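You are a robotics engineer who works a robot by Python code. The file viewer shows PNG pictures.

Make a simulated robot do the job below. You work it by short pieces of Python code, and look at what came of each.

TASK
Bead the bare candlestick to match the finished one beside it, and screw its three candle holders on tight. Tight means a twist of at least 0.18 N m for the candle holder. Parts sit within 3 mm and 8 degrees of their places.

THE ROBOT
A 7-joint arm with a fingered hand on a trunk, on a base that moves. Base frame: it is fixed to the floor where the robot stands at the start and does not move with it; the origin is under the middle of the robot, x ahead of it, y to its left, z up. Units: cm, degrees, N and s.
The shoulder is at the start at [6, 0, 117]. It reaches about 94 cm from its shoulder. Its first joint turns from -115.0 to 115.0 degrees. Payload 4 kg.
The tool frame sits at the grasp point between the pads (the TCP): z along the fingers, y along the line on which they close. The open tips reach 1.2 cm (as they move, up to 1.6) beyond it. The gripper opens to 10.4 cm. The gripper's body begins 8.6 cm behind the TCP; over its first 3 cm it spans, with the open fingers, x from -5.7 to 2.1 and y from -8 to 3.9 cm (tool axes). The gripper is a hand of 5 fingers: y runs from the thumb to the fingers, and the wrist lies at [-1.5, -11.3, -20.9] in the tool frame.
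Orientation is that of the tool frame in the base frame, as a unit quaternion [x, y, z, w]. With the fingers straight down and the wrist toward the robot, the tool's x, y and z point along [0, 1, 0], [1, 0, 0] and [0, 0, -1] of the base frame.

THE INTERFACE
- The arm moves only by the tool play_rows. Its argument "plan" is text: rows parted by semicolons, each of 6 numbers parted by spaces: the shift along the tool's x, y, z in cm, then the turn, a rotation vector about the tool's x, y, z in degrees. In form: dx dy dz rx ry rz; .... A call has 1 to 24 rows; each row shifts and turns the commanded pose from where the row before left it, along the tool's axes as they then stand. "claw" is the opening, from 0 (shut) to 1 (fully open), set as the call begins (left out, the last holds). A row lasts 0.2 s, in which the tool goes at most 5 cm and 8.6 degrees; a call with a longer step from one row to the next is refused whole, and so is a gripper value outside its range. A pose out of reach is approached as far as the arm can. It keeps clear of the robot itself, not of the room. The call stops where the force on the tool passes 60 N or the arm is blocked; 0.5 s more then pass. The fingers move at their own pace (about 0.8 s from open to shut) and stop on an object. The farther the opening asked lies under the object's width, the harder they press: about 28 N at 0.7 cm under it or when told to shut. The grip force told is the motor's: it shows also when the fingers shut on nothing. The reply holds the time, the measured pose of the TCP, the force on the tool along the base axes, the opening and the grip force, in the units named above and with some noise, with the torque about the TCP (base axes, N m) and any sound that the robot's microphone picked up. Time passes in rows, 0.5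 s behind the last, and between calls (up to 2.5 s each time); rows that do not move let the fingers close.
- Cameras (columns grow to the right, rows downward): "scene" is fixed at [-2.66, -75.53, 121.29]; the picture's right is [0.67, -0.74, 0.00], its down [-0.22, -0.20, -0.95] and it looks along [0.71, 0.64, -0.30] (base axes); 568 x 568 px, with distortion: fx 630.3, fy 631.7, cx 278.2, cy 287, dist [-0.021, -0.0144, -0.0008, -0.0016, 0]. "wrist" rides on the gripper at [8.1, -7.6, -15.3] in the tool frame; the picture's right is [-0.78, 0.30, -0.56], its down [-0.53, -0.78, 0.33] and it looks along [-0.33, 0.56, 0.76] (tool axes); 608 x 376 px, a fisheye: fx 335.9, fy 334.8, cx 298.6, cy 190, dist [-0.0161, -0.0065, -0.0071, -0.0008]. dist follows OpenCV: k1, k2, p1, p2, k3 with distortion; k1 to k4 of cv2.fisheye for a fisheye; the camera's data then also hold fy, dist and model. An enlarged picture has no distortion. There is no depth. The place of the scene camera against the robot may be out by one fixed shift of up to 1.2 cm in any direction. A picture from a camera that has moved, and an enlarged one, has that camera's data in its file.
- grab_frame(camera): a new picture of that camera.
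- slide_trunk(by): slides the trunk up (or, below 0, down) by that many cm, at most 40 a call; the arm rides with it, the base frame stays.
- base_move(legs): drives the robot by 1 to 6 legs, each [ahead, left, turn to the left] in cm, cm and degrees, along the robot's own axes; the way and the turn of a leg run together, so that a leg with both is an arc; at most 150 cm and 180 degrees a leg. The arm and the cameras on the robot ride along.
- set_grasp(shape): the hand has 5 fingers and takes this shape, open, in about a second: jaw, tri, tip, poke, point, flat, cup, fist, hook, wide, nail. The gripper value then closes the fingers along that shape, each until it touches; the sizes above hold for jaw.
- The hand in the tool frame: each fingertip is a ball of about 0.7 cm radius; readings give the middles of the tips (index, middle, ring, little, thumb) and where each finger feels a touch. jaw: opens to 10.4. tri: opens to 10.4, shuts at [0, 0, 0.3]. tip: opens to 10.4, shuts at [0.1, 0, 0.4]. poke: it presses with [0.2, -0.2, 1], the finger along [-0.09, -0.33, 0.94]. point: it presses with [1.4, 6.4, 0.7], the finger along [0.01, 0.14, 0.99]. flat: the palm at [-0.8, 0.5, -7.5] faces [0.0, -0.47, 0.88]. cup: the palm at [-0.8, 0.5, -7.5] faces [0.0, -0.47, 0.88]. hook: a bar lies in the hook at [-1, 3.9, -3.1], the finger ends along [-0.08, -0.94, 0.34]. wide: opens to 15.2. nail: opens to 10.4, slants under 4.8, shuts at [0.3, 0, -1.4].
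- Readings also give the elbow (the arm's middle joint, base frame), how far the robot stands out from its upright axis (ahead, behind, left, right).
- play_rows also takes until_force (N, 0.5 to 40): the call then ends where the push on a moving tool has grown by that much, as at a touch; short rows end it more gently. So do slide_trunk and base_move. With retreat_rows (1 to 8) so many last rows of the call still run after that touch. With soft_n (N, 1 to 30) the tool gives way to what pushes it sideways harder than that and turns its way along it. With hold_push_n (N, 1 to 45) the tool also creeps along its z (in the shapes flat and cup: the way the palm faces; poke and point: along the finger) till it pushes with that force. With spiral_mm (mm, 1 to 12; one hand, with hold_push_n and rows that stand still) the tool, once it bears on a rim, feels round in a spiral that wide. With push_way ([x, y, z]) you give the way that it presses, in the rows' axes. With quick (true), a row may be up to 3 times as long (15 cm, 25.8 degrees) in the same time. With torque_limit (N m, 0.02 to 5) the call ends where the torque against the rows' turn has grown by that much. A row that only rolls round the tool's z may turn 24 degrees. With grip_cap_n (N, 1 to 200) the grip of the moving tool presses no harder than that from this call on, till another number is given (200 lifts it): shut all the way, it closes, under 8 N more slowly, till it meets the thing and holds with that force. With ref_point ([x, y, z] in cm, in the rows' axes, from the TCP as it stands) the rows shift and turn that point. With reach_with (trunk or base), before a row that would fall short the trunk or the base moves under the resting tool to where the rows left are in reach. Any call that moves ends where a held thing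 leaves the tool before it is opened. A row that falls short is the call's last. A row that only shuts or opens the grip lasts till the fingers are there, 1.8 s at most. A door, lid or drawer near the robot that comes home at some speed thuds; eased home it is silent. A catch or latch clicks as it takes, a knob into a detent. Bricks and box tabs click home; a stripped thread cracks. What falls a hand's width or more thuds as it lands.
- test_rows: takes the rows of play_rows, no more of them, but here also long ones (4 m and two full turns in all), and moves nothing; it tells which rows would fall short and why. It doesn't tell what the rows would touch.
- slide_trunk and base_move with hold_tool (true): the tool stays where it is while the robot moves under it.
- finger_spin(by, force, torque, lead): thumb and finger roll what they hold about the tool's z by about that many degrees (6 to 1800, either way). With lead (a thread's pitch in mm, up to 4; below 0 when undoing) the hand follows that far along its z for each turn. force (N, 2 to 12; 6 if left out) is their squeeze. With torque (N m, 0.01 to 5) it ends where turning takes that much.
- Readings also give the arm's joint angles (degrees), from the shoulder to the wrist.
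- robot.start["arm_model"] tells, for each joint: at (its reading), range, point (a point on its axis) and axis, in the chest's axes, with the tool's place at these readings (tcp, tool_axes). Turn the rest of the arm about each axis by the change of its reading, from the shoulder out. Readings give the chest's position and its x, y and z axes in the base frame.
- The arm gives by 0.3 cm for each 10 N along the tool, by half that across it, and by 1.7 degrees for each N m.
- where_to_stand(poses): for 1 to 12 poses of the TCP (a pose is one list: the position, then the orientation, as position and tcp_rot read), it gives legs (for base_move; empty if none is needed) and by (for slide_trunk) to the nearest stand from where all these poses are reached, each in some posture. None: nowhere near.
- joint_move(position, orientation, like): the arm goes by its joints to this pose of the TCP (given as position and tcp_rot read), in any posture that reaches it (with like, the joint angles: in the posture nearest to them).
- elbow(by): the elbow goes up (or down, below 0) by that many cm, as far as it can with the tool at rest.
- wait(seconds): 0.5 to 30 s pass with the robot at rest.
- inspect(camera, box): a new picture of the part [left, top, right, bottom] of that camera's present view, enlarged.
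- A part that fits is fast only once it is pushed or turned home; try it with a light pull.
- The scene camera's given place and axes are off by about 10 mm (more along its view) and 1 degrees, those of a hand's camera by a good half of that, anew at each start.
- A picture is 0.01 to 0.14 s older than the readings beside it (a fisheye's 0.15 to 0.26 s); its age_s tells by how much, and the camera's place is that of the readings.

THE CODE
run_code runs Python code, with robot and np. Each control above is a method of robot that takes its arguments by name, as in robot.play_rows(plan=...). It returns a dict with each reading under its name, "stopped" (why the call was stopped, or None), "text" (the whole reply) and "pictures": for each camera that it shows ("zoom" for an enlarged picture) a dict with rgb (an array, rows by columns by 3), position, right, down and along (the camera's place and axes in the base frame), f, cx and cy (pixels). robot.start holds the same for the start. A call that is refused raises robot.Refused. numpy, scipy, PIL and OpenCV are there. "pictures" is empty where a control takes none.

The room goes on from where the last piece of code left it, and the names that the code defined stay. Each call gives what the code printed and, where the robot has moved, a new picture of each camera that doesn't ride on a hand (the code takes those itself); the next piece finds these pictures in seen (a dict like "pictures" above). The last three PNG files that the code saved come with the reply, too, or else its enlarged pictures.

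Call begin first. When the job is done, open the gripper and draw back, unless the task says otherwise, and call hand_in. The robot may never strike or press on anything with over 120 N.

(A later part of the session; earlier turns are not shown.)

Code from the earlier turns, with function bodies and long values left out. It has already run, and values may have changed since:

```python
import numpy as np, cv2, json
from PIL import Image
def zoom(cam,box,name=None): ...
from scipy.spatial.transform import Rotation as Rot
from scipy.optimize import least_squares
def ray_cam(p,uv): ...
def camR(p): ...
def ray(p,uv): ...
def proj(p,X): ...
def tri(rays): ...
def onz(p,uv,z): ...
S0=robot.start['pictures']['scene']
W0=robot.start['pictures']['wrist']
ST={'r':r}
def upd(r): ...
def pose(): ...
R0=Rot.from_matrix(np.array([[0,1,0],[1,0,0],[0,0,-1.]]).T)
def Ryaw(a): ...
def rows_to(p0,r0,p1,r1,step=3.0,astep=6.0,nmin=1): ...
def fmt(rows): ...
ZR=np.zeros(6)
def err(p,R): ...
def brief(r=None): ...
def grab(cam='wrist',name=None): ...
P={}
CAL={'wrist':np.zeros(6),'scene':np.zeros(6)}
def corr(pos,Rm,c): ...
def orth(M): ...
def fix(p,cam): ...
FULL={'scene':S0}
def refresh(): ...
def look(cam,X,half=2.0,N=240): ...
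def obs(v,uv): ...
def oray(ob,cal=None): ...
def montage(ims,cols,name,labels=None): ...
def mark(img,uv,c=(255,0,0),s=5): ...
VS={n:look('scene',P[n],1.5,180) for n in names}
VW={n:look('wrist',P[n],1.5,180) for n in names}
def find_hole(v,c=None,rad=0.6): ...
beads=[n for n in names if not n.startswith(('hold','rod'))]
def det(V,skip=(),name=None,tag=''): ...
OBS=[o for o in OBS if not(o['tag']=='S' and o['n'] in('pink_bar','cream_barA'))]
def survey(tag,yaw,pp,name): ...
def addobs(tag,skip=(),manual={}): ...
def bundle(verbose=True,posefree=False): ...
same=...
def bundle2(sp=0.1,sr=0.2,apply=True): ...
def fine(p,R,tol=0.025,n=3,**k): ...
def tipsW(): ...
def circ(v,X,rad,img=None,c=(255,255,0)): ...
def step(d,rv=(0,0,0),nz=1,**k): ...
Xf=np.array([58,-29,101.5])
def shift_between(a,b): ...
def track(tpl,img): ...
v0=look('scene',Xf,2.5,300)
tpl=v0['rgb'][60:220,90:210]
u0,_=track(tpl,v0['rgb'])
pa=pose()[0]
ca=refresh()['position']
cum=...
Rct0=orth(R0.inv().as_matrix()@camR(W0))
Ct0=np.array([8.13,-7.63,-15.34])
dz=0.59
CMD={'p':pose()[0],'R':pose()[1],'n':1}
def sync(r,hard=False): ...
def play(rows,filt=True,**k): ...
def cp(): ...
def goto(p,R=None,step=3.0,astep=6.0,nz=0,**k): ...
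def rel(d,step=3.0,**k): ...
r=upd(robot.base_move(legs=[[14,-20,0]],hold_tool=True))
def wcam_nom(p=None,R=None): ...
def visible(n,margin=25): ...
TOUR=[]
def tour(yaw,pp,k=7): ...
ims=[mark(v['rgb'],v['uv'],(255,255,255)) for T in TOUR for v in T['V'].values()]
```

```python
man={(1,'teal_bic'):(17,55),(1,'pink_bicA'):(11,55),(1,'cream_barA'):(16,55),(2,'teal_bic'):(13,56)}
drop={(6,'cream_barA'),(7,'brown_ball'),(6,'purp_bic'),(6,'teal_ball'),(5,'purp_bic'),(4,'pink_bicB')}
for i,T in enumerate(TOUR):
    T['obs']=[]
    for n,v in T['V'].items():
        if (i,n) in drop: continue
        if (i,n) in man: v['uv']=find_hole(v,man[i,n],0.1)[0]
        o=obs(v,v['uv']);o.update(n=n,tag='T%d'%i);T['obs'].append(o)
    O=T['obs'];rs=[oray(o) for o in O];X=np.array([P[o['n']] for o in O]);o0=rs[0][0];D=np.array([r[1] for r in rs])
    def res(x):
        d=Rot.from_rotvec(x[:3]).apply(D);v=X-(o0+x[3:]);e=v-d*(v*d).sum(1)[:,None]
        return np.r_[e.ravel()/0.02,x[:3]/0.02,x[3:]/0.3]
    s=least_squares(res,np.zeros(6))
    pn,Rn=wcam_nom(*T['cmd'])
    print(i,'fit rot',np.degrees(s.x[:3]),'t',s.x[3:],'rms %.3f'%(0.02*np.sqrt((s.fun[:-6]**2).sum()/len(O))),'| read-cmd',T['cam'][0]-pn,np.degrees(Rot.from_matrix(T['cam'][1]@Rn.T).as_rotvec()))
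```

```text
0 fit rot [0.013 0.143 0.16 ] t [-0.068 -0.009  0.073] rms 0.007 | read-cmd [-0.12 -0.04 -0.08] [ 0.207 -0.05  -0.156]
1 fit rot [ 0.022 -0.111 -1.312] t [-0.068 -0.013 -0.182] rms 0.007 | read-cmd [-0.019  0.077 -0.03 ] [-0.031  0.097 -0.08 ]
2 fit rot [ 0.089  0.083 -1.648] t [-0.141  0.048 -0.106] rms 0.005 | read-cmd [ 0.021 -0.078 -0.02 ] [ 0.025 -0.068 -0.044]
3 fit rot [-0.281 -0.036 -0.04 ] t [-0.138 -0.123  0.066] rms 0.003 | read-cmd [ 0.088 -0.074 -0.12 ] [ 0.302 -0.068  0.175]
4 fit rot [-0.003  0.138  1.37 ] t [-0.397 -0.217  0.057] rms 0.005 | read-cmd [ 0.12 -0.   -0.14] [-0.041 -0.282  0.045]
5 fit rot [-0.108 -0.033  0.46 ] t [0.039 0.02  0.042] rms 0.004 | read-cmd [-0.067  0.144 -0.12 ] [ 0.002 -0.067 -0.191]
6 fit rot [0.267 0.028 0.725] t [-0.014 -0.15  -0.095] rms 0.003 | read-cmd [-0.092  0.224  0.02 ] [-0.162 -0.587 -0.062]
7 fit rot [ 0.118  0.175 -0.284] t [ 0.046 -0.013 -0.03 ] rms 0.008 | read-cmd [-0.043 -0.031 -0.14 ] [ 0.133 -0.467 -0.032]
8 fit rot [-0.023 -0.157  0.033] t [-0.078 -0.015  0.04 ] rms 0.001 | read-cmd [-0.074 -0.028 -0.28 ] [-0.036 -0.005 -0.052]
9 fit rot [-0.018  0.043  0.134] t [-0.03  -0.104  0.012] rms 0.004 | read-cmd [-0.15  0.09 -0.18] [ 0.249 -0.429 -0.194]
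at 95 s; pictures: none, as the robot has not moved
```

```python
def posefit(k=5,pts=None,show=True):
    refresh()
    c=pts or [n for n in beads if not n.startswith('sp') and visible(n)]
    if len(c)>k: c=[c[i] for i in np.round(np.linspace(0,len(c)-1,k)).astype(int)]
    O=[]
    for n in c:
        v=look('wrist',P[n],1.3,156); uv,a,q=find_hole(v,rad=0.9)
        if 0.08<a<0.2: o=obs(v,uv);o['n']=n;O.append(o)
    rs=[oray(o) for o in O];X=np.array([P[o['n']] for o in O]);o0=rs[0][0];D=np.array([r[1] for r in rs])
    def res(x):
        d=Rot.from_rotvec(x[:3]).apply(D);v=X-(o0+x[3:]);e=v-d*(v*d).sum(1)[:,None]
        return np.r_[e.ravel()/0.02,x[:3]/0.02,x[3:]/0.3]
    s=least_squares(res,np.zeros(6),loss='soft_l1')
    if show: print(len(O),'fit rot',np.degrees(s.x[:3]),'t',s.x[3:],'rms %.3f'%(0.02*np.sqrt((s.fun[:-6]**2).sum()/len(O))),FULL['wrist']['age_s'])
    return s.x
goto([62,-25,104],Ryaw(40),nz=2,filt=False); print(ST['r']['clock'],ST['r']['joint angles'])
pts=['teal_bic','pink_bicA','purp_bic','pink_ball','brown_ball']
posefit(pts=pts)
upd(robot.wait(seconds=0.5));print(ST['r']['clock'],ST['r']['joint angles']);posefit(pts=pts)
upd(robot.wait(seconds=1.0));print(ST['r']['clock'],ST['r']['joint angles']);posefit(pts=pts)
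Image.fromarray(FULL['wrist']['rgb']).save('a.png')
```

```text
97.7 [77.8, 92.9, 107.2, 117.9, 90.6, -69.7, -172.4]
5 fit rot [ 0.068 -0.056  0.008] t [-0.073 -0.088 -0.028] rms 0.002 0.224
98.2 [77.7, 92.8, 107.2, 118.0, 90.6, -69.7, -172.3]
5 fit rot [ 0.006 -0.077 -0.017] t [-0.01  -0.136 -0.136] rms 0.003 0.203
99.2 [77.7, 92.8, 107.2, 118.0, 90.6, -69.7, -172.3]
5 fit rot [-0.001 -0.08  -0.019] t [-0.019 -0.14  -0.137] rms 0.003 0.207
at 99 s; pictures: scene, a.png
```

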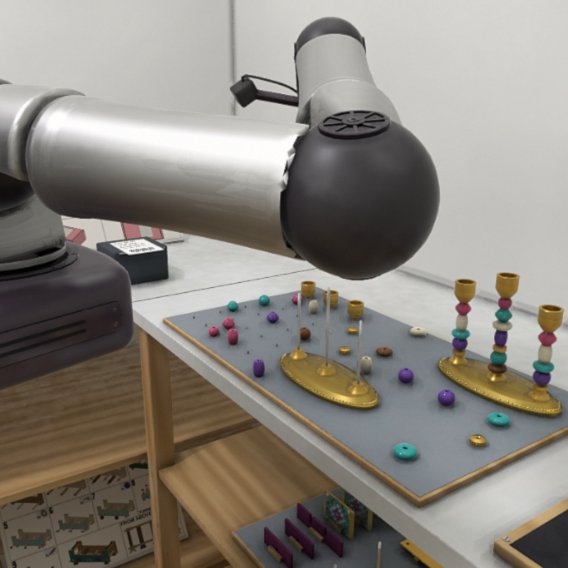

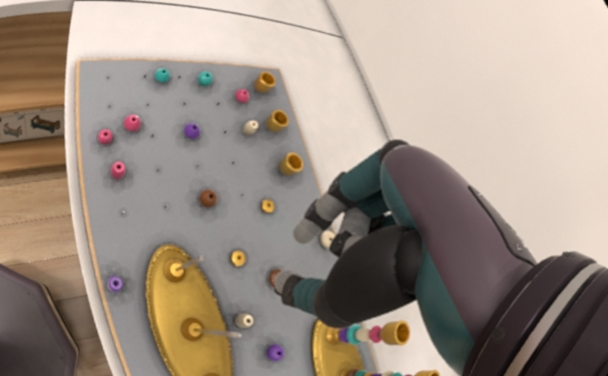

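```python
print(ST['r']['elbow'])
goto([60,-25,115],Ryaw(40),filt=False);print(ST['r']['elbow'],ST['r']['joint angles'])
r=upd(robot.base_move(legs=[[-7,0,0]])); sync(r,True); print(r['position'],r['elbow'],r['stopped'])
r=upd(robot.joint_move(position=[53,-27,116],orientation=list(Ryaw(10).as_quat()),like=[30,20,10,100,30,35,-55])); print(r['text']); sync(r,True)
```

```text
[27.53, -54.03, 114.58]
[27.9, -53.34, 121.05] [77.3, 82.4, 121.1, 113.8, 104.6, -77.9, -170.6]
[52.96, -24.68, 114.7] [20.91, -53.9, 121.29] None
clock: 108.2
position: [52.98, -27.04, 116.02]
tcp_rot: [0.641, 0.768, 0.0, 0.0]
force: [0.9, -0.7, -1.0]
wrist_torque: [0.01, -0.01, 0.02]
width: 2.06
finger_force: 0.1
shape: tip
fingertips: [[-0.01, 1.68, 0.41], [-1.0, -0.37, -4.72], [-2.5, -0.66, -5.59], [-3.54, -0.83, -6.17], [-0.04, -1.83, 0.41]]
joint angles: [23.0, -1.7, 2.8, 116.4, 30.9, 36.4, -50.9]
elbow: [11.89, -19.57, 151.79]
trunk travel left (down, up): [-74.6, 24.4]
robot x, y, heading: [7.28, -20.33, -0.1]
stands out: [50.4, 27.6, 27.6, 27.6]
chest position: [7.2, -19.83, 116.47]
chest axes: [[1.0, 0.0008, -0.0007], [-0.0008, 1.0, -0.0004], [0.0007, 0.0004, 1.0]]
at 108 s; pictures: scene
```

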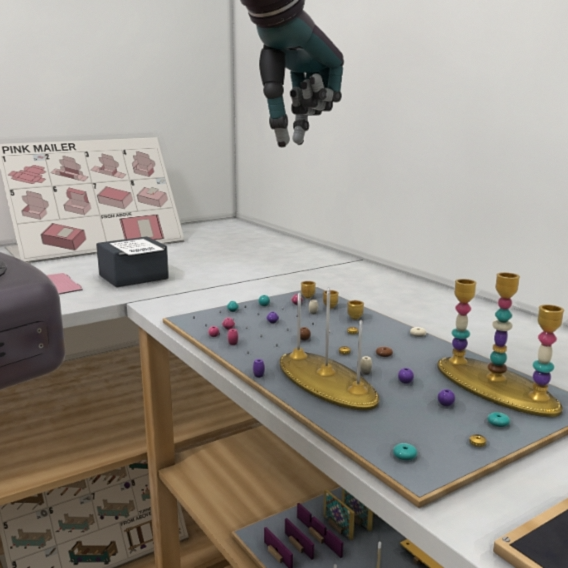

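```python
r=upd(robot.slide_trunk(by=-12,hold_tool=True)); print(r['position'],r['joint angles'],r['elbow'],r['chest position'],r['stopped'])
LIKE=[25,30,5,90,25,40,-45]
def jm(p,R,like=None):
    r=upd(robot.joint_move(position=[float(x) for x in p],orientation=[float(x) for x in R.as_quat()],like=like or ST['r']['joint angles']))
    if r['stopped']: print('JM STOP',r['stopped']); sync(r,True)
    else: CMD.update(p=np.array(p,float),R=R,n=30)
    return r
r=jm([56,-27,112],R0); print(r['position'],r['joint angles'],r['clock'])
goto([60,-25,104],R0,filt=False)
goto([62,-25,104],Ryaw(40),nz=2,filt=False); print(ST['r']['clock'],ST['r']['joint angles'],pose()[0])
posefit(pts=pts)
upd(robot.wait(seconds=0.5));print(ST['r']['clock'],ST['r']['joint angles']);posefit(pts=pts)
upd(robot.wait(seconds=1.0));print(ST['r']['clock'],ST['r']['joint angles']);posefit(pts=pts)
Image.fromarray(FULL['wrist']['rgb']).save('a.png')
```

```text
[52.91, -27.01, 116.15] [20.4, -6.9, 0.1, 100.6, 21.7, 55.2, -38.0] [9.22, -18.53, 139.39] [7.25, -19.82, 104.54] None
[56.01, -27.01, 112.14] [19.8, -2.9, 4.1, 103.6, 13.7, 44.4, -22.3] 111.7
115.1 [30.8, 18.2, 15.4, 94.0, 33.3, 51.6, -74.2] [ 62.   -24.99 103.94]
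5 fit rot [-0.007 -0.116 -0.179] t [-0.053  0.019 -0.086] rms 0.002 0.23
115.6 [30.8, 18.2, 15.4, 94.0, 33.3, 51.6, -74.1]
5 fit rot [ 0.009 -0.054  0.008] t [-0.055 -0.001 -0.043] rms 0.002 0.209
116.6 [30.8, 18.2, 15.4, 94.0, 33.3, 51.6, -74.1]
5 fit rot [ 0.019 -0.051  0.014] t [-0.053 -0.002 -0.045] rms 0.002 0.213
at 117 s; pictures: scene, a.png
```

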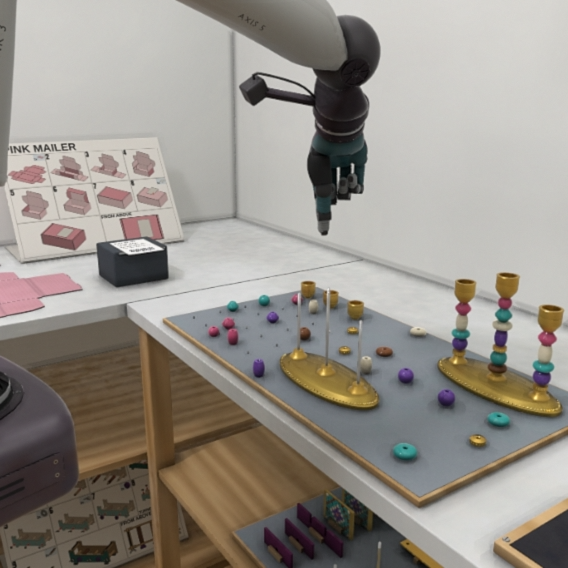

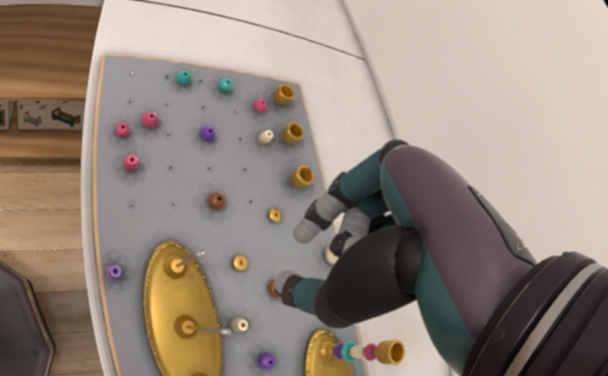

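```python
def fix(p,cam):
    q=dict(p)
    if cam=='wrist':
        if 'nomcmd' not in p: p['nomcmd']=wcam_nom()
        nom=p['nomcmd']
    else: nom=(np.array(p['position'],float),orth(camR(p)))
    pos,Rm=corr(*nom,CAL[cam])
    q['position']=pos;q['right'],q['down'],q['along']=Rm.T;q['nom']=nom;q['cam']=cam
    return q
def settle(s=0.8):
    r=upd(robot.wait(seconds=s)); refresh(); return r
TOUR2=[]
def tour(yaw,pp,k=5):
    goto(pp,Ryaw(yaw),filt=False); settle()
    F=fix(FULL['wrist'],'wrist')
    c=[n for n in beads if not n.startswith('sp') and visible(n) and np.hypot(*(P[n]-F['position'])[:2])>0.25*(F['position'][2]-P[n][2])]
    if len(c)>k: c=[c[i] for i in np.round(np.linspace(0,len(c)-1,k)).astype(int)]
    V={n:look('wrist',P[n],1.0,120) for n in c}
    for n,v in V.items(): v['uv'],v['a'],v['q']=find_hole(v,rad=0.5)
    TOUR2.append(dict(cmd=cp(),meas=pose(),V=V))
    print(yaw,pose()[0]-cp()[0],np.degrees((pose()[1]*cp()[1].inv()).as_rotvec()),ST['r']['joint angles'],len(c))
for yaw,pp in [(75,[64,-22,104]),(60,[68,-10,100]),(0,[70,-12,93]),(-30,[72,-14,97]),(-60,[68,-16,103]),(-40,[62,-34,104]),(0,[60,-44,103]),(0,[59,-29,101])]:
    tour(yaw,pp)
ims=[mark(v['rgb'],v['uv'],(255,255,255)) for T in TOUR2 for v in T['V'].values()]
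montage(ims,10,'a.png',['%d %s'%(i,n) for i,T in enumerate(TOUR2) for n in T['V']])
```

```text
75 [ 0.01 -0.07 -0.08] [-0.114  0.015  0.068] [29.6, 31.2, 21.6, 76.8, 27.1, 72.9, -94.0] 5
60 [ 0.11 -0.    0.01] [0.059 0.221 0.204] [14.8, 32.5, 20.4, 81.6, 26.9, 50.8, -73.5] 5
0 [ 0.02  0.09 -0.06] [-0.081  0.081  0.   ] [-23.3, 31.7, -20.3, 96.2, 16.7, 17.5, -5.1] 5
-30 [ 0.08 -0.11 -0.17] [-0.057  0.099 -0.098] [-45.0, 40.9, -50.3, 86.6, 12.4, 34.5, 32.7] 4
-60 [-0.11  0.04 -0.11] [-0.03   0.111  0.128] [-55.7, 44.7, -68.1, 81.7, 10.1, 58.0, 58.7] 5
-40 [-0.09  0.02  0.05] [ 0.36   0.041 -0.098] [-37.1, 21.6, -60.8, 100.5, 8.5, 33.9, 18.6] 5
0 [-0.05 -0.08 -0.04] [ 0.243  0.081 -0.   ] [15.8, 21.0, -26.0, 93.5, 45.9, 45.5, -64.6] 5
0 [ 0.05 -0.03 -0.17] [ 0.081 -0.081 -0.   ] [-3.8, 9.8, -23.3, 110.4, 32.1, 28.4, -42.0] 5
at 139 s; pictures: scene, a.png
```

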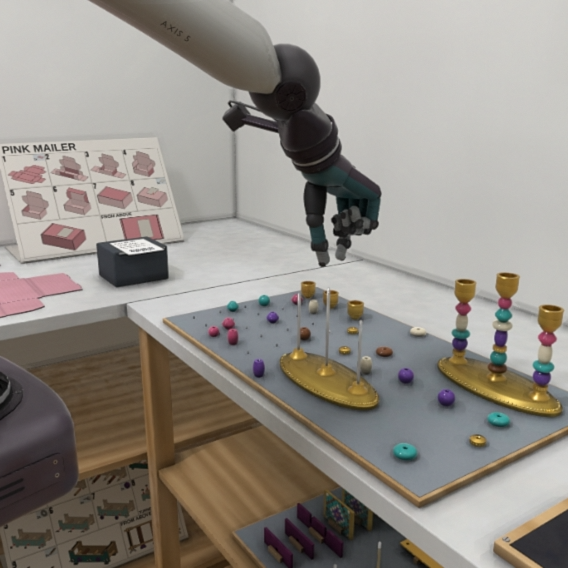

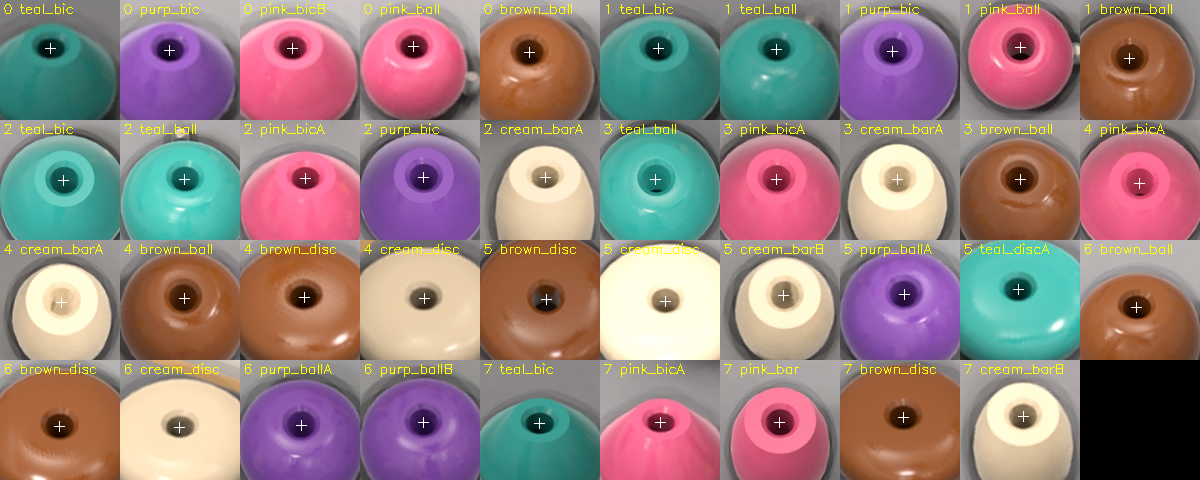

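```python
OBS_old=list(OBS)
for i,T in enumerate(TOUR2):
    for n,v in T['V'].items():
        o=obs(v,v['uv']);o.update(n=n,tag='U%d'%i);OBS.append(o)
def bundle3():
    ns=sorted({o['n'] for o in OBS}); ns=[n for n in ns if sum(o['n']==n for o in OBS)>1]
    O=[o for o in OBS if o['n'] in ns]; idx=np.array([ns.index(o['n']) for o in O])
    tags=sorted({o['tag'] for o in O if o['cam']=='wrist'}); ti=np.array([tags.index(o['tag']) if o['cam']=='wrist' else len(tags) for o in O]);nt=len(tags)
    pos=np.array([o['nom'][0] for o in O]);Rm=np.array([o['nom'][1] for o in O]);dc=np.array([o['dc'] for o in O]);isw=np.array([o['cam']=='wrist' for o in O])
    sa=np.array([[ns.index(a),ns.index(b)] for a,b in same]); sp=np.array([0.06 if t[0]=='U' else 0.12 for t in tags])[:,None]
    z0=P['brown_disc'][2]; kb=ns.index('brown_disc')
    def res(x,raw=False):
        pp=np.r_[x[12:12+6*nt].reshape(-1,6),np.zeros((1,6))]; XX=x[12+6*nt:].reshape(-1,3);X=XX[idx]
        t=np.where(isw[:,None],x[3:6],x[9:12]); d=np.where(isw[:,None],Rot.from_rotvec(x[:3]).apply(dc),Rot.from_rotvec(x[6:9]).apply(dc))
        o=pos+np.einsum('nij,nj->ni',Rm,t)+pp[ti,3:]; d=Rot.from_rotvec(pp[ti,:3]).apply(np.einsum('nij,nj->ni',Rm,d))
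        v=X-o; e=v-d*(v*d).sum(1)[:,None]
        if raw: return e
        return np.r_[e.ravel()/0.015,x[:3]/0.02,x[3:6]/1,x[6:9]/0.03,x[9:12]/2,pp[:-1,:3].ravel()/np.radians(0.15),(pp[:-1,3:]/sp).ravel(),(XX[sa[:,0],2]-XX[sa[:,1],2])/0.02,(XX[kb,2]-z0)/0.001]
    x0=np.r_[CAL['wrist'],CAL['scene'],np.zeros(6*nt),np.array([P[n] for n in ns]).ravel()]
    s=least_squares(res,x0)
    e=res(s.x,True); sd=np.sqrt(np.diag(np.linalg.inv(s.jac.T@s.jac)))
    print('cost',s.cost,'w',np.degrees(s.x[:3]),s.x[3:6],'s',np.degrees(s.x[6:9]),s.x[9:12]);print('sd',np.degrees(sd[:3]),sd[3:6],np.degrees(sd[6:9]),sd[9:12])
    for k,t in enumerate(tags):
        q=s.x[12+6*k:18+6*k];m=ti==k;print(t,np.degrees(q[:3]),q[3:],'rms %.3f'%np.sqrt((e[m]**2).sum(1).mean()))
    CAL['wrist']=s.x[:6];CAL['scene']=s.x[6:12]
    for n,X in zip(ns,s.x[12+6*nt:].reshape(-1,3)): print(n,X,X-P[n]);P[n]=X
bundle3()
for n,uv,uw in [('hold1',(99,83),(92,79)),('hold2',(103,84),(87,82)),('hold3',(104,79),(91,87))]:
    X,e=tri([oray(obs(VS[n],uv)),oray(obs(VW[n],uw))]);P[n]=X;print(n,X,e)
settle(0.5)
ims=[look('scene',[x,y,91.5],9.5,600)['rgb'] for x,y in[(71.5,-46.7),(58.8,-28.8)]]
montage(ims,2,'a.png')
```

```text
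cost 27.194342171368362 w [ 0.188  0.512 -0.428] [-0.273 -0.288 -0.98 ] s [ 0.184  0.161 -0.083] [-0.519  0.708 -1.359]
sd [0.086 0.071 0.098] [0.053 0.056 0.075] [0.03  0.109 0.057] [0.174 0.062 0.202]
U0 [-0.092 -0.067 -0.074] [ 0.018 -0.002 -0.033] rms 0.004
U1 [-0.063  0.028  0.12 ] [-0.014 -0.027  0.   ] rms 0.005
U2 [ 0.078 -0.019  0.14 ] [0.001 0.048 0.001] rms 0.004
U3 [-0.026  0.04  -0.08 ] [ 0.012 -0.021 -0.05 ] rms 0.009
U4 [0.03  0.013 0.009] [-0.01  -0.019 -0.015] rms 0.006
U5 [ 0.123 -0.056 -0.082] [-0.027  0.002  0.01 ] rms 0.008
U6 [ 0.08  -0.107 -0.05 ] [ 0.019 -0.024  0.054] rms 0.007
U7 [ 0.116 -0.061 -0.041] [ 0.002  0.002 -0.027] rms 0.004
W1 [-0.032 -0.065 -0.043] [-0.026  0.037 -0.033] rms 0.005
W2 [-0.003 -0.005  0.018] [-0.003  0.053  0.005] rms 0.006
W3 [-0.016  0.044  0.107] [0.053 0.066 0.091] rms 0.005
W4 [-0.105  0.013 -0.022] [-0.075 -0.063  0.132] rms 0.006
W5 [-0.095 -0.013  0.002] [0.05  0.076 0.049] rms 0.015
brown_ball [ 68.476 -16.737  84.768] [-0.046  0.097 -0.001]
brown_disc [ 71.871 -29.651  83.873] [-0.046  0.085 -0.   ]
cream_barA [ 79.209 -10.03   85.159] [-0.033  0.106 -0.001]
cream_barB [ 64.635 -31.263  85.158] [-0.048  0.085 -0.002]
cream_disc [ 82.523 -29.296  83.872] [-0.038  0.083 -0.001]
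pink_ball [59.796 -5.017 84.371] [-0.054  0.115  0.004]
pink_bar [59.595 -9.669 85.164] [-0.053  0.109  0.001]
pink_bicA [80.991 -4.7   84.673] [-0.032  0.109  0.   ]
pink_bicB [63.673 -4.399 84.667] [-0.05   0.113  0.003]
purp_ballA [ 65.859 -36.952  84.769] [-0.052  0.079 -0.   ]
purp_ballB [ 63.66  -44.17   84.769] [-0.054  0.071 -0.001]
purp_bar [ 53.879 -20.674  85.17 ] [-0.061  0.095  0.002]
purp_bic [70.804 -7.847 84.666] [-0.043  0.108  0.002]
rodL [ 60.412 -22.383  93.871] [-0.052  0.091  0.01 ]
rodM [ 58.747 -28.757  96.397] [-0.053  0.083  0.012]
rodR [ 57.08  -35.138  93.879] [-0.057  0.076  0.01 ]
spA [ 76.041 -20.86   83.659] [-0.04   0.094 -0.002]
spB [ 68.45  -24.764  83.661] [-0.047  0.09  -0.002]
spC [ 57.513 -51.356  83.656] [-0.059  0.064 -0.002]
teal_ball [76.37  -0.65  84.773] [-0.037  0.117  0.001]
teal_bic [70.269  1.394 84.671] [-0.043  0.118  0.002]
teal_discA [ 49.888 -46.461  83.878] [-0.067  0.066  0.002]
teal_discB [ 63.525 -51.197  83.873] [-0.055  0.064 -0.002]
hold1 [85.447 -3.677 85.817] [0.021104437288300637, 0.02110443728829939]
hold2 [ 83.753 -10.441  85.793] [0.004653028566410254, 0.004653028566407361]
hold3 [ 81.926 -17.225  85.854] [0.022324711322252177, 0.022324711322262148]
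at 140 s; pictures: scene, a.png
```

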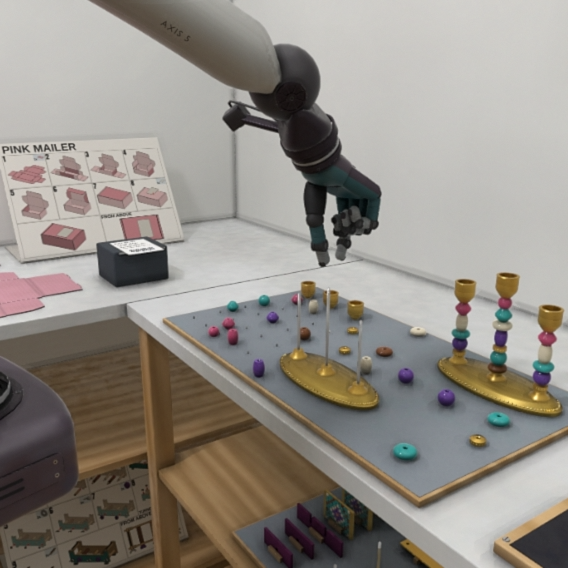

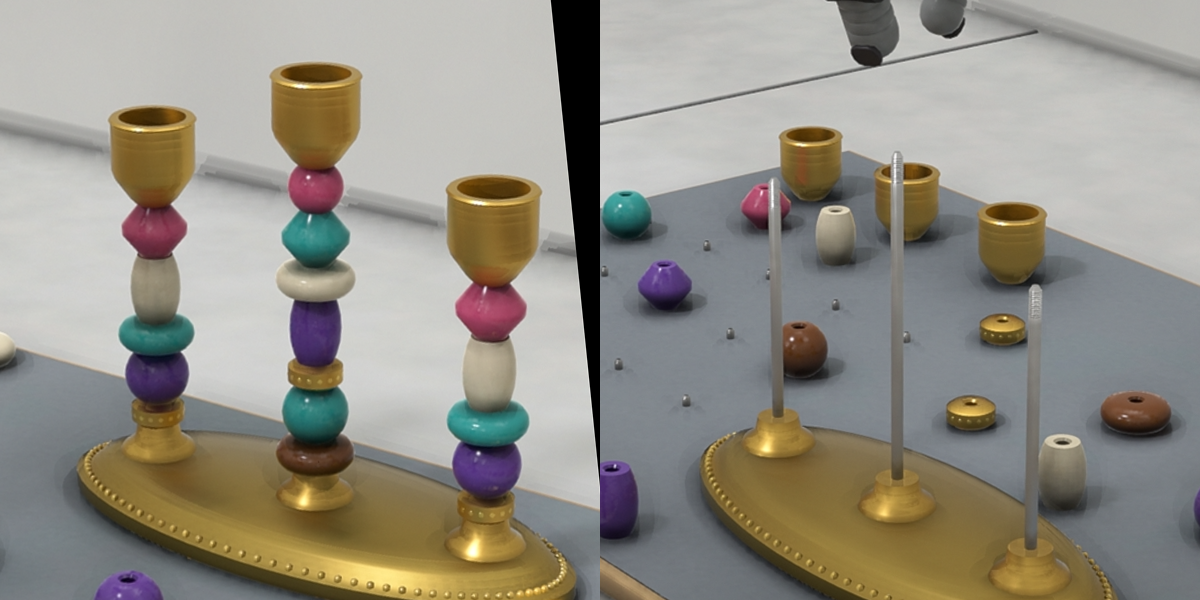

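```python
goto([58,-34,104],Ryaw(-45),filt=False)
ims=[];lab=[]
for shp,cl in [('tip',0.24),('tip',0.17),('nail',0.36),('nail',0.24),('nail',0.17),('nail',0.05)]:
    if ST['r']['shape']!=shp: upd(robot.set_grasp(shape=shp))
    play([ZR]*5,claw=cl); settle(); r=ST['r']; print(shp,cl,r['width'],r['fingertips'])
    a,b=[cp()[0]+cp()[1].apply(r['fingertips'][i]) for i in(0,4)]
    v=look('scene',cp()[0],3.5,420); ims.append(mark(circ(v,b,0.7,circ(v,a,0.7)),proj(v,cp()[0]),(255,0,0)));lab.append('%s %.2f'%(shp,r['width']))
montage(ims,3,'a.png',lab)
Image.fromarray(FULL['wrist']['rgb']).save('b.png')
```

```text
tip 0.24 2.55 [[0.01, 1.9, 0.34], [-1.0, -0.37, -4.72], [-2.5, -0.66, -5.59], [-3.54, -0.83, -6.17], [0.03, -1.99, 0.3]]
tip 0.17 1.74 [[-0.01, 1.6, 0.36], [-1.0, -0.37, -4.72], [-2.5, -0.68, -5.51], [-3.54, -0.83, -6.17], [-0.05, -1.71, 0.27]]
nail 0.36 3.68 [[0.13, 2.6, -1.42], [-1.0, -0.37, -4.72], [-2.44, -0.69, -5.59], [-3.65, -0.73, -6.25], [0.07, -2.68, -1.56]]
nail 0.24 2.55 [[0.25, 2.08, -1.51], [-1.0, -0.37, -4.72], [-2.47, -0.72, -5.49], [-3.65, -0.73, -6.25], [0.19, -1.93, -1.5]]
nail 0.17 1.7 [[0.29, 1.62, -1.29], [-1.0, -0.37, -4.72], [-2.47, -0.72, -5.49], [-3.65, -0.73, -6.25], [0.29, -1.69, -1.5]]
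nail 0.05 0.49 [[0.28, 0.98, -1.39], [-1.0, -0.37, -4.72], [-2.47, -0.72, -5.49], [-3.65, -0.73, -6.25], [0.29, -1.08, -1.46]]
at 158 s; pictures: scene, a.png, b.png
```

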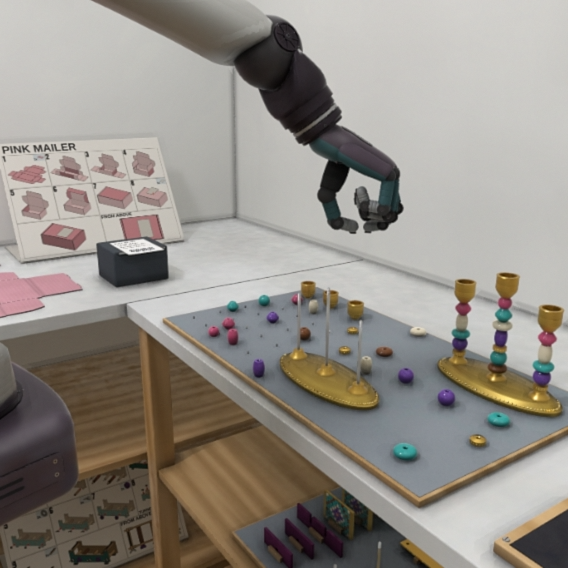

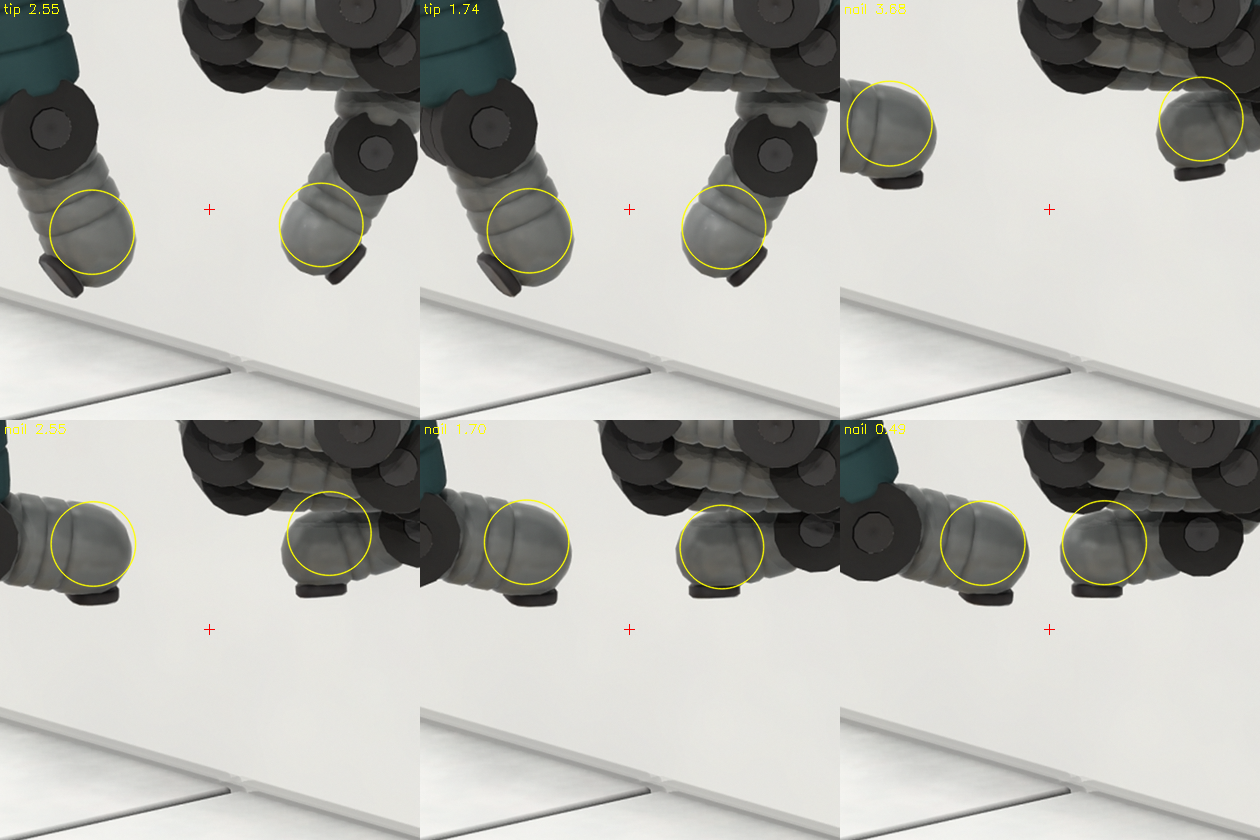

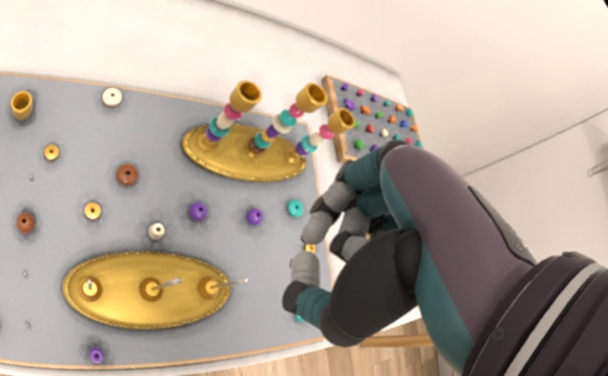

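```python
upd(robot.set_grasp(shape='tip')); play([ZR]*5,claw=0.35); settle()
def gridimg(ax):
    p,R=cp(); v=look('scene',p+R.apply([0,-3,-9]),14,620); img=np.ascontiguousarray(v['rgb'])
    for a in range(-14,12,2):
        for z in range(-22,4,2):
            X=np.zeros(3);X[ax]=a;X[2]=z
            if ax==0: X[1]=-3
            u=proj(v,p+R.apply(X))[0]; big=(a%10==0 or z%10==0)
            cv2.circle(img,(int(u[0]),int(u[1])),2,(255,0,0) if big else (0,120,255),-1)
    return img
i1=gridimg(1)
W=fix(FULL['wrist'],'wrist');Sx=fix(S0,'scene')
FIN={}
for n,s,w in [('finL',(465.5,282.5),(248,92)),('finM',(508.5,276),(314,95)),('finR',(551,308.5),(344,119))]:
    FIN[n],e=tri([ray(Sx,s),ray(W,w)]);print(n,FIN[n],e)
goto([58,-30,104],Ryaw(40),filt=False); settle(); print(ST['r']['joint angles'])
i2=gridimg(0)
montage([i1,i2],2,'a.png')
```

```text
finL [ 74.414 -40.401  95.956] [0.04920216408378404, 0.0492021640837916]
finM [ 72.729 -46.789  98.411] [0.08522784367905807, 0.08522784367905283]
finR [ 71.037 -53.07   95.937] [0.0911469509080213, 0.09114695090801231]
[6.3, 16.0, -24.5, 97.7, 47.6, 62.0, -90.7]
at 167 s; pictures: scene, a.png
```

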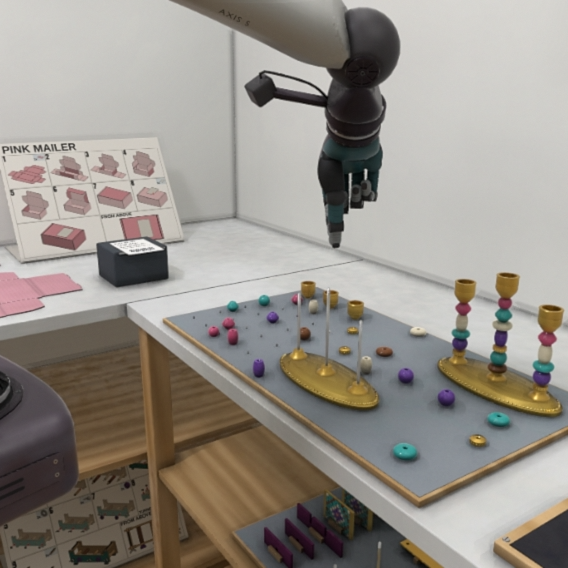

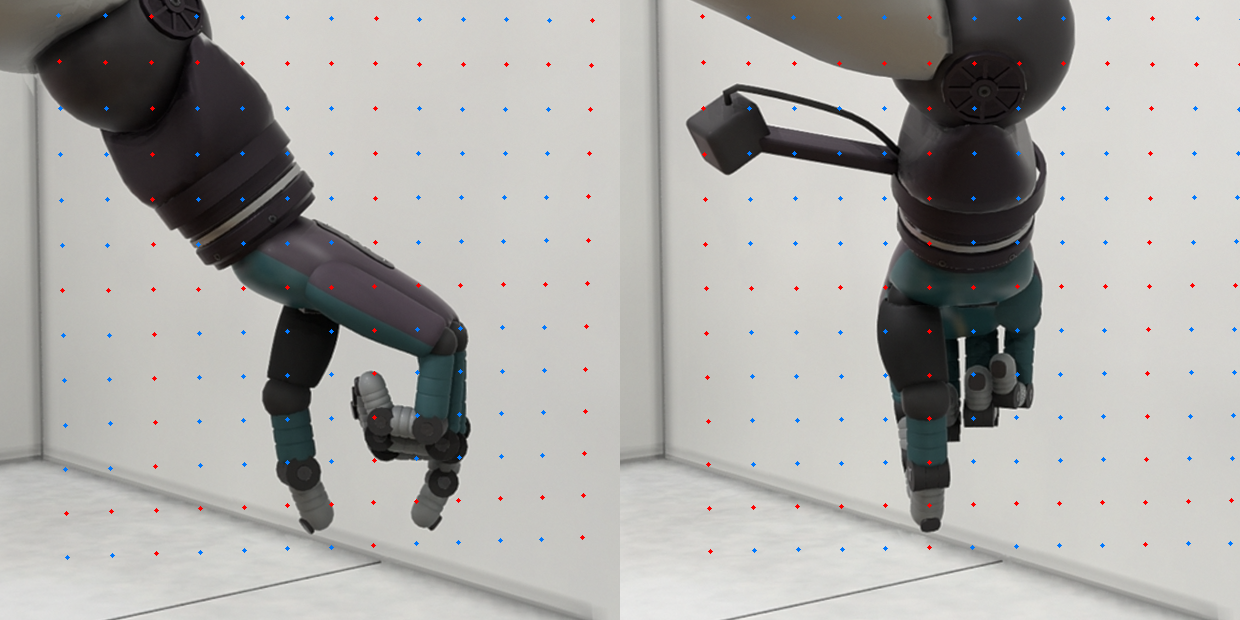

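```python
BOX=[(-1,1,-4.7,-1.0,1.35),(-1,1,1.0,4.0,1.35),(-1,2.4,-5.1,-1.7,-3.5),(-5.3,1.6,-1.2,4.5,-2.0),(-5.3,2.1,-4,4,-7),(-5.3,2.1,-6.6,-3,-8.8),(-5.4,2,-8.4,-3,-10.6),(-5.4,2,-10.3,-3,-12.8),(-5.4,2,-12.6,-3,-14.5),(-6.5,3,-16,-3,-16.8),(2,11.2,-10.5,-5,-14.6)]
MAT=82.95
DIM={'bic':(2.1,1.8),'ball':(2.1,1.9),'bar':(1.6,2.3),'disc':(2.5,1.0),'sp':(1.75,0.8),'small':(1.7,1.5),'hold':(2.8,2.9)}
def kind(n):
    if n=='pink_ball': return 'small'
    if n.startswith('sp'): return 'sp'
    for k in('bic','ball','bar','disc','hold'):
        if k in n: return k
GONE=set(); TOPS={}
def obstacles(excl=()):
    ob=[]
    for n in P:
        if n in GONE or n in excl: continue
        if n.startswith('rod'): ob.append((n,P[n][:2],*TOPS.get(n,(0.2,P[n][2])))); ob.append((n+'b',P[n][:2],1.3,P[n][2]-0.6))
        else: d,h=DIM[kind(n)]; ob.append((n,P[n][:2],d/2,MAT+h))
    for n,X in FIN.items(): ob.append((n,X[:2],1.5,X[2]+0.1))
    for c,nm in((P['rodM'],'base'),(FIN['finM'],'fbase')):
        for t in np.linspace(-7,7,9): ob.append((nm,c[:2]+t*np.array([0.253,0.968]),4.0*np.sqrt(1-(t/8.3)**2),MAT+1.2))
    return ob
def clearance(p,yaw,excl=()):
    R=Ryaw(yaw); best=(99,None)
    for n,c,rad,top in obstacles(excl):
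        q=R.inv().apply(np.r_[c,top]-p)
        for x0,x1,y0,y1,zl in BOX:
            dh=np.hypot(max(x0-q[0],0,q[0]-x1),max(y0-q[1],0,q[1]-y1))-rad; dv=q[2]-zl
            d=np.hypot(max(dh,0),max(dv,0)) if max(dh,dv)>0 else max(dh,dv)
            if d<best[0]: best=(round(float(d),1),n)
    return best
PLAN={'rodM':['brown_disc','teal_ball','spA','purp_bar','cream_disc','teal_bic','pink_ball'],'rodL':['spB','purp_ballA','teal_discA','cream_barA','pink_bicA'],'rodR':['spC','purp_ballB','teal_discB','cream_barB','pink_bicB']}
ys=[-60,-45,-30,-15,0,15,30,45,60,75]
print(' '*11,ys)
for n in sum(PLAN.values(),[])+['hold1','hold2','hold3']:
    print('%-11s'%n,' '.join('%4.1f %-9s'%clearance(np.r_[P[n][:2],MAT+1.35],y,[n]) for y in ys))
```

```text
[-60, -45, -30, -15, 0, 15, 30, 45, 60, 75]
brown_disc   0.4 spB        0.3 spB        0.8 spB        1.8 rodMb      1.8 cream_barB  1.9 cream_barB  1.9 cream_barB  2.5 finL       0.7 finL      -0.2 finL     
teal_ball    1.0 pink_bicA  1.1 pink_bicA  0.6 teal_bic   0.7 teal_bic   0.7 teal_bic   1.5 pink_bicA  1.3 hold1      1.5 pink_bicA  1.5 pink_bicA  1.6 pink_bicA
spA          2.9 brown_disc  2.8 brown_ball  2.9 brown_ball  2.1 hold3      1.2 hold3      0.9 hold3      1.1 hold3      0.9 hold3      0.5 hold3      0.4 hold3    
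purp_bar    -0.3 base      -0.3 base      -0.3 base      -0.3 base      -0.1 base       0.1 rodLb     -1.0 rodLb     -0.8 rodLb     -0.1 rodLb      0.1 rodMb    
cream_disc   4.9 brown_disc  5.0 spA        5.1 spA        4.6 brown_disc  4.2 finL       2.0 finL       1.3 finL       2.1 finL       2.1 finL       2.6 finL     
teal_bic     2.2 teal_ball  1.5 teal_ball  1.3 teal_ball  1.4 teal_ball  1.3 teal_ball  1.4 teal_ball  1.4 teal_ball  1.4 teal_ball  1.4 teal_ball  1.5 teal_ball
pink_ball    0.7 pink_bar   1.0 pink_bar   0.4 pink_bicB -0.4 pink_bicB -1.1 pink_bicB -1.1 pink_bicB -0.6 pink_bicB  0.3 pink_bicB  0.4 pink_bar  -0.8 pink_bar 
spB         -0.2 rodLb     -0.2 rodLb      0.3 rodLb     -0.3 rodMb      0.0 rodMb      0.4 base       0.7 rodMb      1.1 rodMb      2.0 cream_barB  2.0 cream_barB
purp_ballA   0.1 rodRb     -0.2 rodRb      0.6 rodRb      0.9 base       0.9 rodRb      1.1 rodRb      0.8 finL       1.7 finL       1.7 purp_ballB  1.1 cream_barB
teal_discA   4.3 spC        4.1 spC        4.2 spC        4.1 spC        3.4 spC        2.8 spC        3.2 spC        3.7 spC        3.8 spC        3.8 spC      
cream_barA   0.9 hold2      0.4 hold2     -0.5 hold2     -0.9 hold2     -0.9 hold2     -0.8 hold2      0.2 hold2      0.4 hold2      0.4 hold2      0.4 hold2    
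pink_bicA    0.4 teal_ball  0.4 teal_ball  0.3 teal_ball -0.3 hold1     -0.9 hold1     -0.8 hold1     -0.9 hold1      0.0 hold1      0.0 cream_barA  0.1 cream_barA
spC          3.0 teal_discB  2.1 teal_discB  1.2 teal_discB  0.7 teal_discB  0.8 teal_discB  0.6 teal_discB  1.0 teal_discB  1.9 teal_discB  2.3 teal_discB  2.3 teal_discB
purp_ballB   2.0 fbase      1.6 fbase      1.3 fbase      1.4 fbase      1.3 fbase      1.6 fbase      1.0 finM       1.5 finM       1.6 teal_discB  1.0 teal_discB
teal_discB   1.9 purp_ballB  1.5 fbase      0.8 fbase      0.4 spC        0.4 spC        0.3 spC       -0.4 finR      -0.2 finR       0.6 finR       0.9 finR     
cream_barB  -1.3 rodMb     -1.3 rodMb     -1.3 rodMb     -1.3 rodMb     -1.2 base      -1.2 base      -1.2 base      -0.4 base       0.8 base       0.7 purp_ballA
pink_bicB    1.1 pink_bar   1.2 pink_bar   0.6 pink_ball -0.2 pink_ball -0.8 pink_ball -0.8 pink_ball -0.4 pink_ball  0.5 pink_ball  1.1 pink_bar   1.3 pink_bar 
hold1        0.4 hold2      0.4 hold2      0.5 hold2      0.1 pink_bicA -1.0 pink_bicA -1.1 pink_bicA -0.7 pink_bicA  0.4 pink_bicA  0.8 hold2      0.9 hold2    
hold2        0.4 hold3      0.4 hold3      0.1 cream_barA -0.8 cream_barA -0.8 cream_barA -0.2 cream_barA  0.8 cream_barA  1.2 hold1      0.8 hold3      0.9 hold3    
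hold3        2.1 cream_barA  2.4 cream_barA  2.9 spA        3.2 spA        2.0 spA        1.3 spA        1.3 spA        1.2 hold2      1.0 hold2      1.2 hold2
at 167 s; pictures: none, as the robot has not moved
```

```python
def mkbox(w):
    h=w/2
    return [(-0.75,0.75,-h-1.7,-h,1.35),(-0.7,0.7,h,h+1.6,1.3),(-1,1,-h-2.9,-h,-0.3),(-0.8,0.8,h,h+2.3,-0.2),(-1,2.4,-5.1,-1.7,-3.5),(-2,1.6,-1.2,4.5,-2.0),(-3.7,0,-1.2,4.5,-2.6),(-5.3,0,-1.2,4.5,-3.3),(-5.3,2.1,-4,4,-7),(-5.3,2.1,-6.6,-3,-8.8),(-5.4,2,-8.4,-3,-10.6),(-5.4,2,-10.3,-3,-12.8),(-5.4,2,-12.6,-3,-14.5),(-6.5,3,-16,-3,-16.8),(2,11.2,-10.5,-5,-14.6)]
SAFE=102.0
def claw(w): return float(np.clip(w/10.4,0,1))
def travel(xy,yaw,z=None):
    p,R=cp()
    if p[2]<SAFE-0.05: goto([p[0],p[1],SAFE],filt=False)
    r=goto([xy[0],xy[1],SAFE],Ryaw(yaw),filt=False)
    if z is not None: r=goto([xy[0],xy[1],z],filt=False)
    j=r['joint angles']
    if j[5]<12 or abs(j[6])>150 or abs(j[2])>70: print('POSTURE?',j)
    return r
def views(X,half=2.2,N=420):
    return look('scene',X,half,N),look('wrist',X,half,N)
def locate(n):
    v=look('wrist',P[n],1.5,240); uv,a,q=find_hole(v,rad=0.35); X=onz(v,uv,P[n][2]); return X,v,uv,a
n='brown_disc'; yaw=0
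play([ZR]*3,claw=claw(3.7))
travel(P[n],yaw,MAT+1.35+2.0); settle(); brief()
X,v,uv,a=locate(n); print(X-P[n],a)
s=look('scene',P[n]+[0,0,1],3.2,420)
montage([s['rgb'],mark(v['rgb'],uv,(255,255,255))],2,'a.png')
```

```text
{'clock': 172.6, 'position': [71.97, -29.7, 86.28], 'tcp_rot': [0.706, 0.708, 0.001, 0.001], 'force': [0.4, -0.2, 0.4], 'mean force': [-0.31, 0.14, -0.16], 'wrist_torque': [0.0, -0.02, -0.02], 'width': 3.68, 'finger_force': 0.1} tips [0.0, 2.63, 0.37] [0.01, -2.63, 0.28] {}
[-0.055 -0.419  0.   ] 0.24671875
at 173 s; pictures: scene, a.png
```

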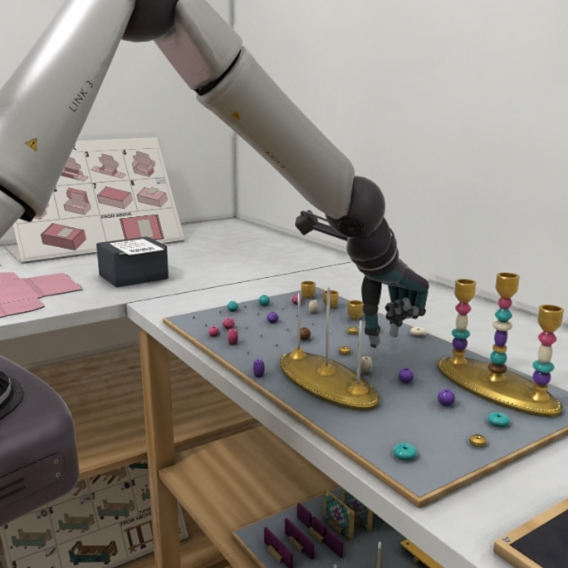

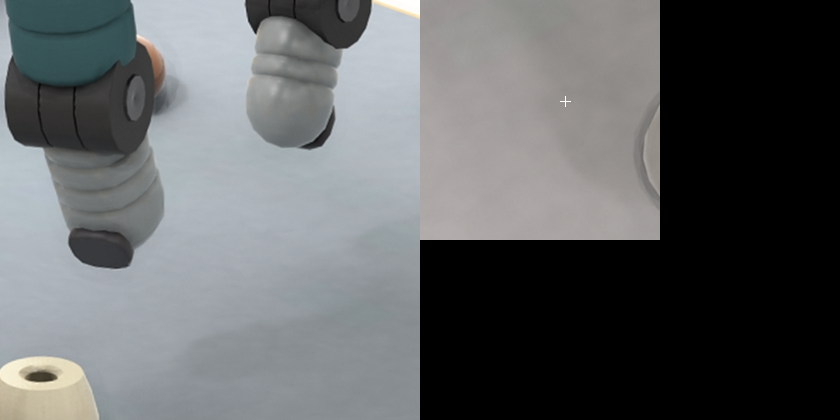

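```python
print(ST['r']['text'])
Image.fromarray(cv2.resize(FULL['wrist']['rgb'],None,fx=2,fy=2,interpolation=cv2.INTER_CUBIC)).save('a.png')
zoom('scene',[300,270,460,430],'b.png')
```

```text
clock: 172.6
position: [71.97, -29.7, 86.28]
tcp_rot: [0.706, 0.708, 0.001, 0.001]
force: [0.4, -0.2, 0.4]
mean force: [-0.31, 0.14, -0.16]
wrist_torque: [0.0, -0.02, -0.02]
width: 3.68
finger_force: 0.1
shape: tip
fingertips: [[0.0, 2.63, 0.37], [-1.0, -0.37, -4.72], [-2.47, -0.72, -5.49], [-3.5, -0.8, -6.2], [0.01, -2.63, 0.28]]
joint angles: [1.9, 41.7, -16.2, 92.3, 62.6, 19.5, -65.8]
elbow: [36.39, -20.74, 130.56]
trunk travel left (down, up): [-62.5, 36.5]
robot x, y, heading: [7.28, -20.33, -0.1]
stands out: [69.6, 27.6, 27.6, 27.6]
chest position: [7.35, -19.78, 104.56]
chest axes: [[1.0, 0.0008, -0.0018], [-0.0008, 1.0, -0.0004], [0.0018, 0.0004, 1.0]]
at 173 s; pictures: a.png, b.png
```

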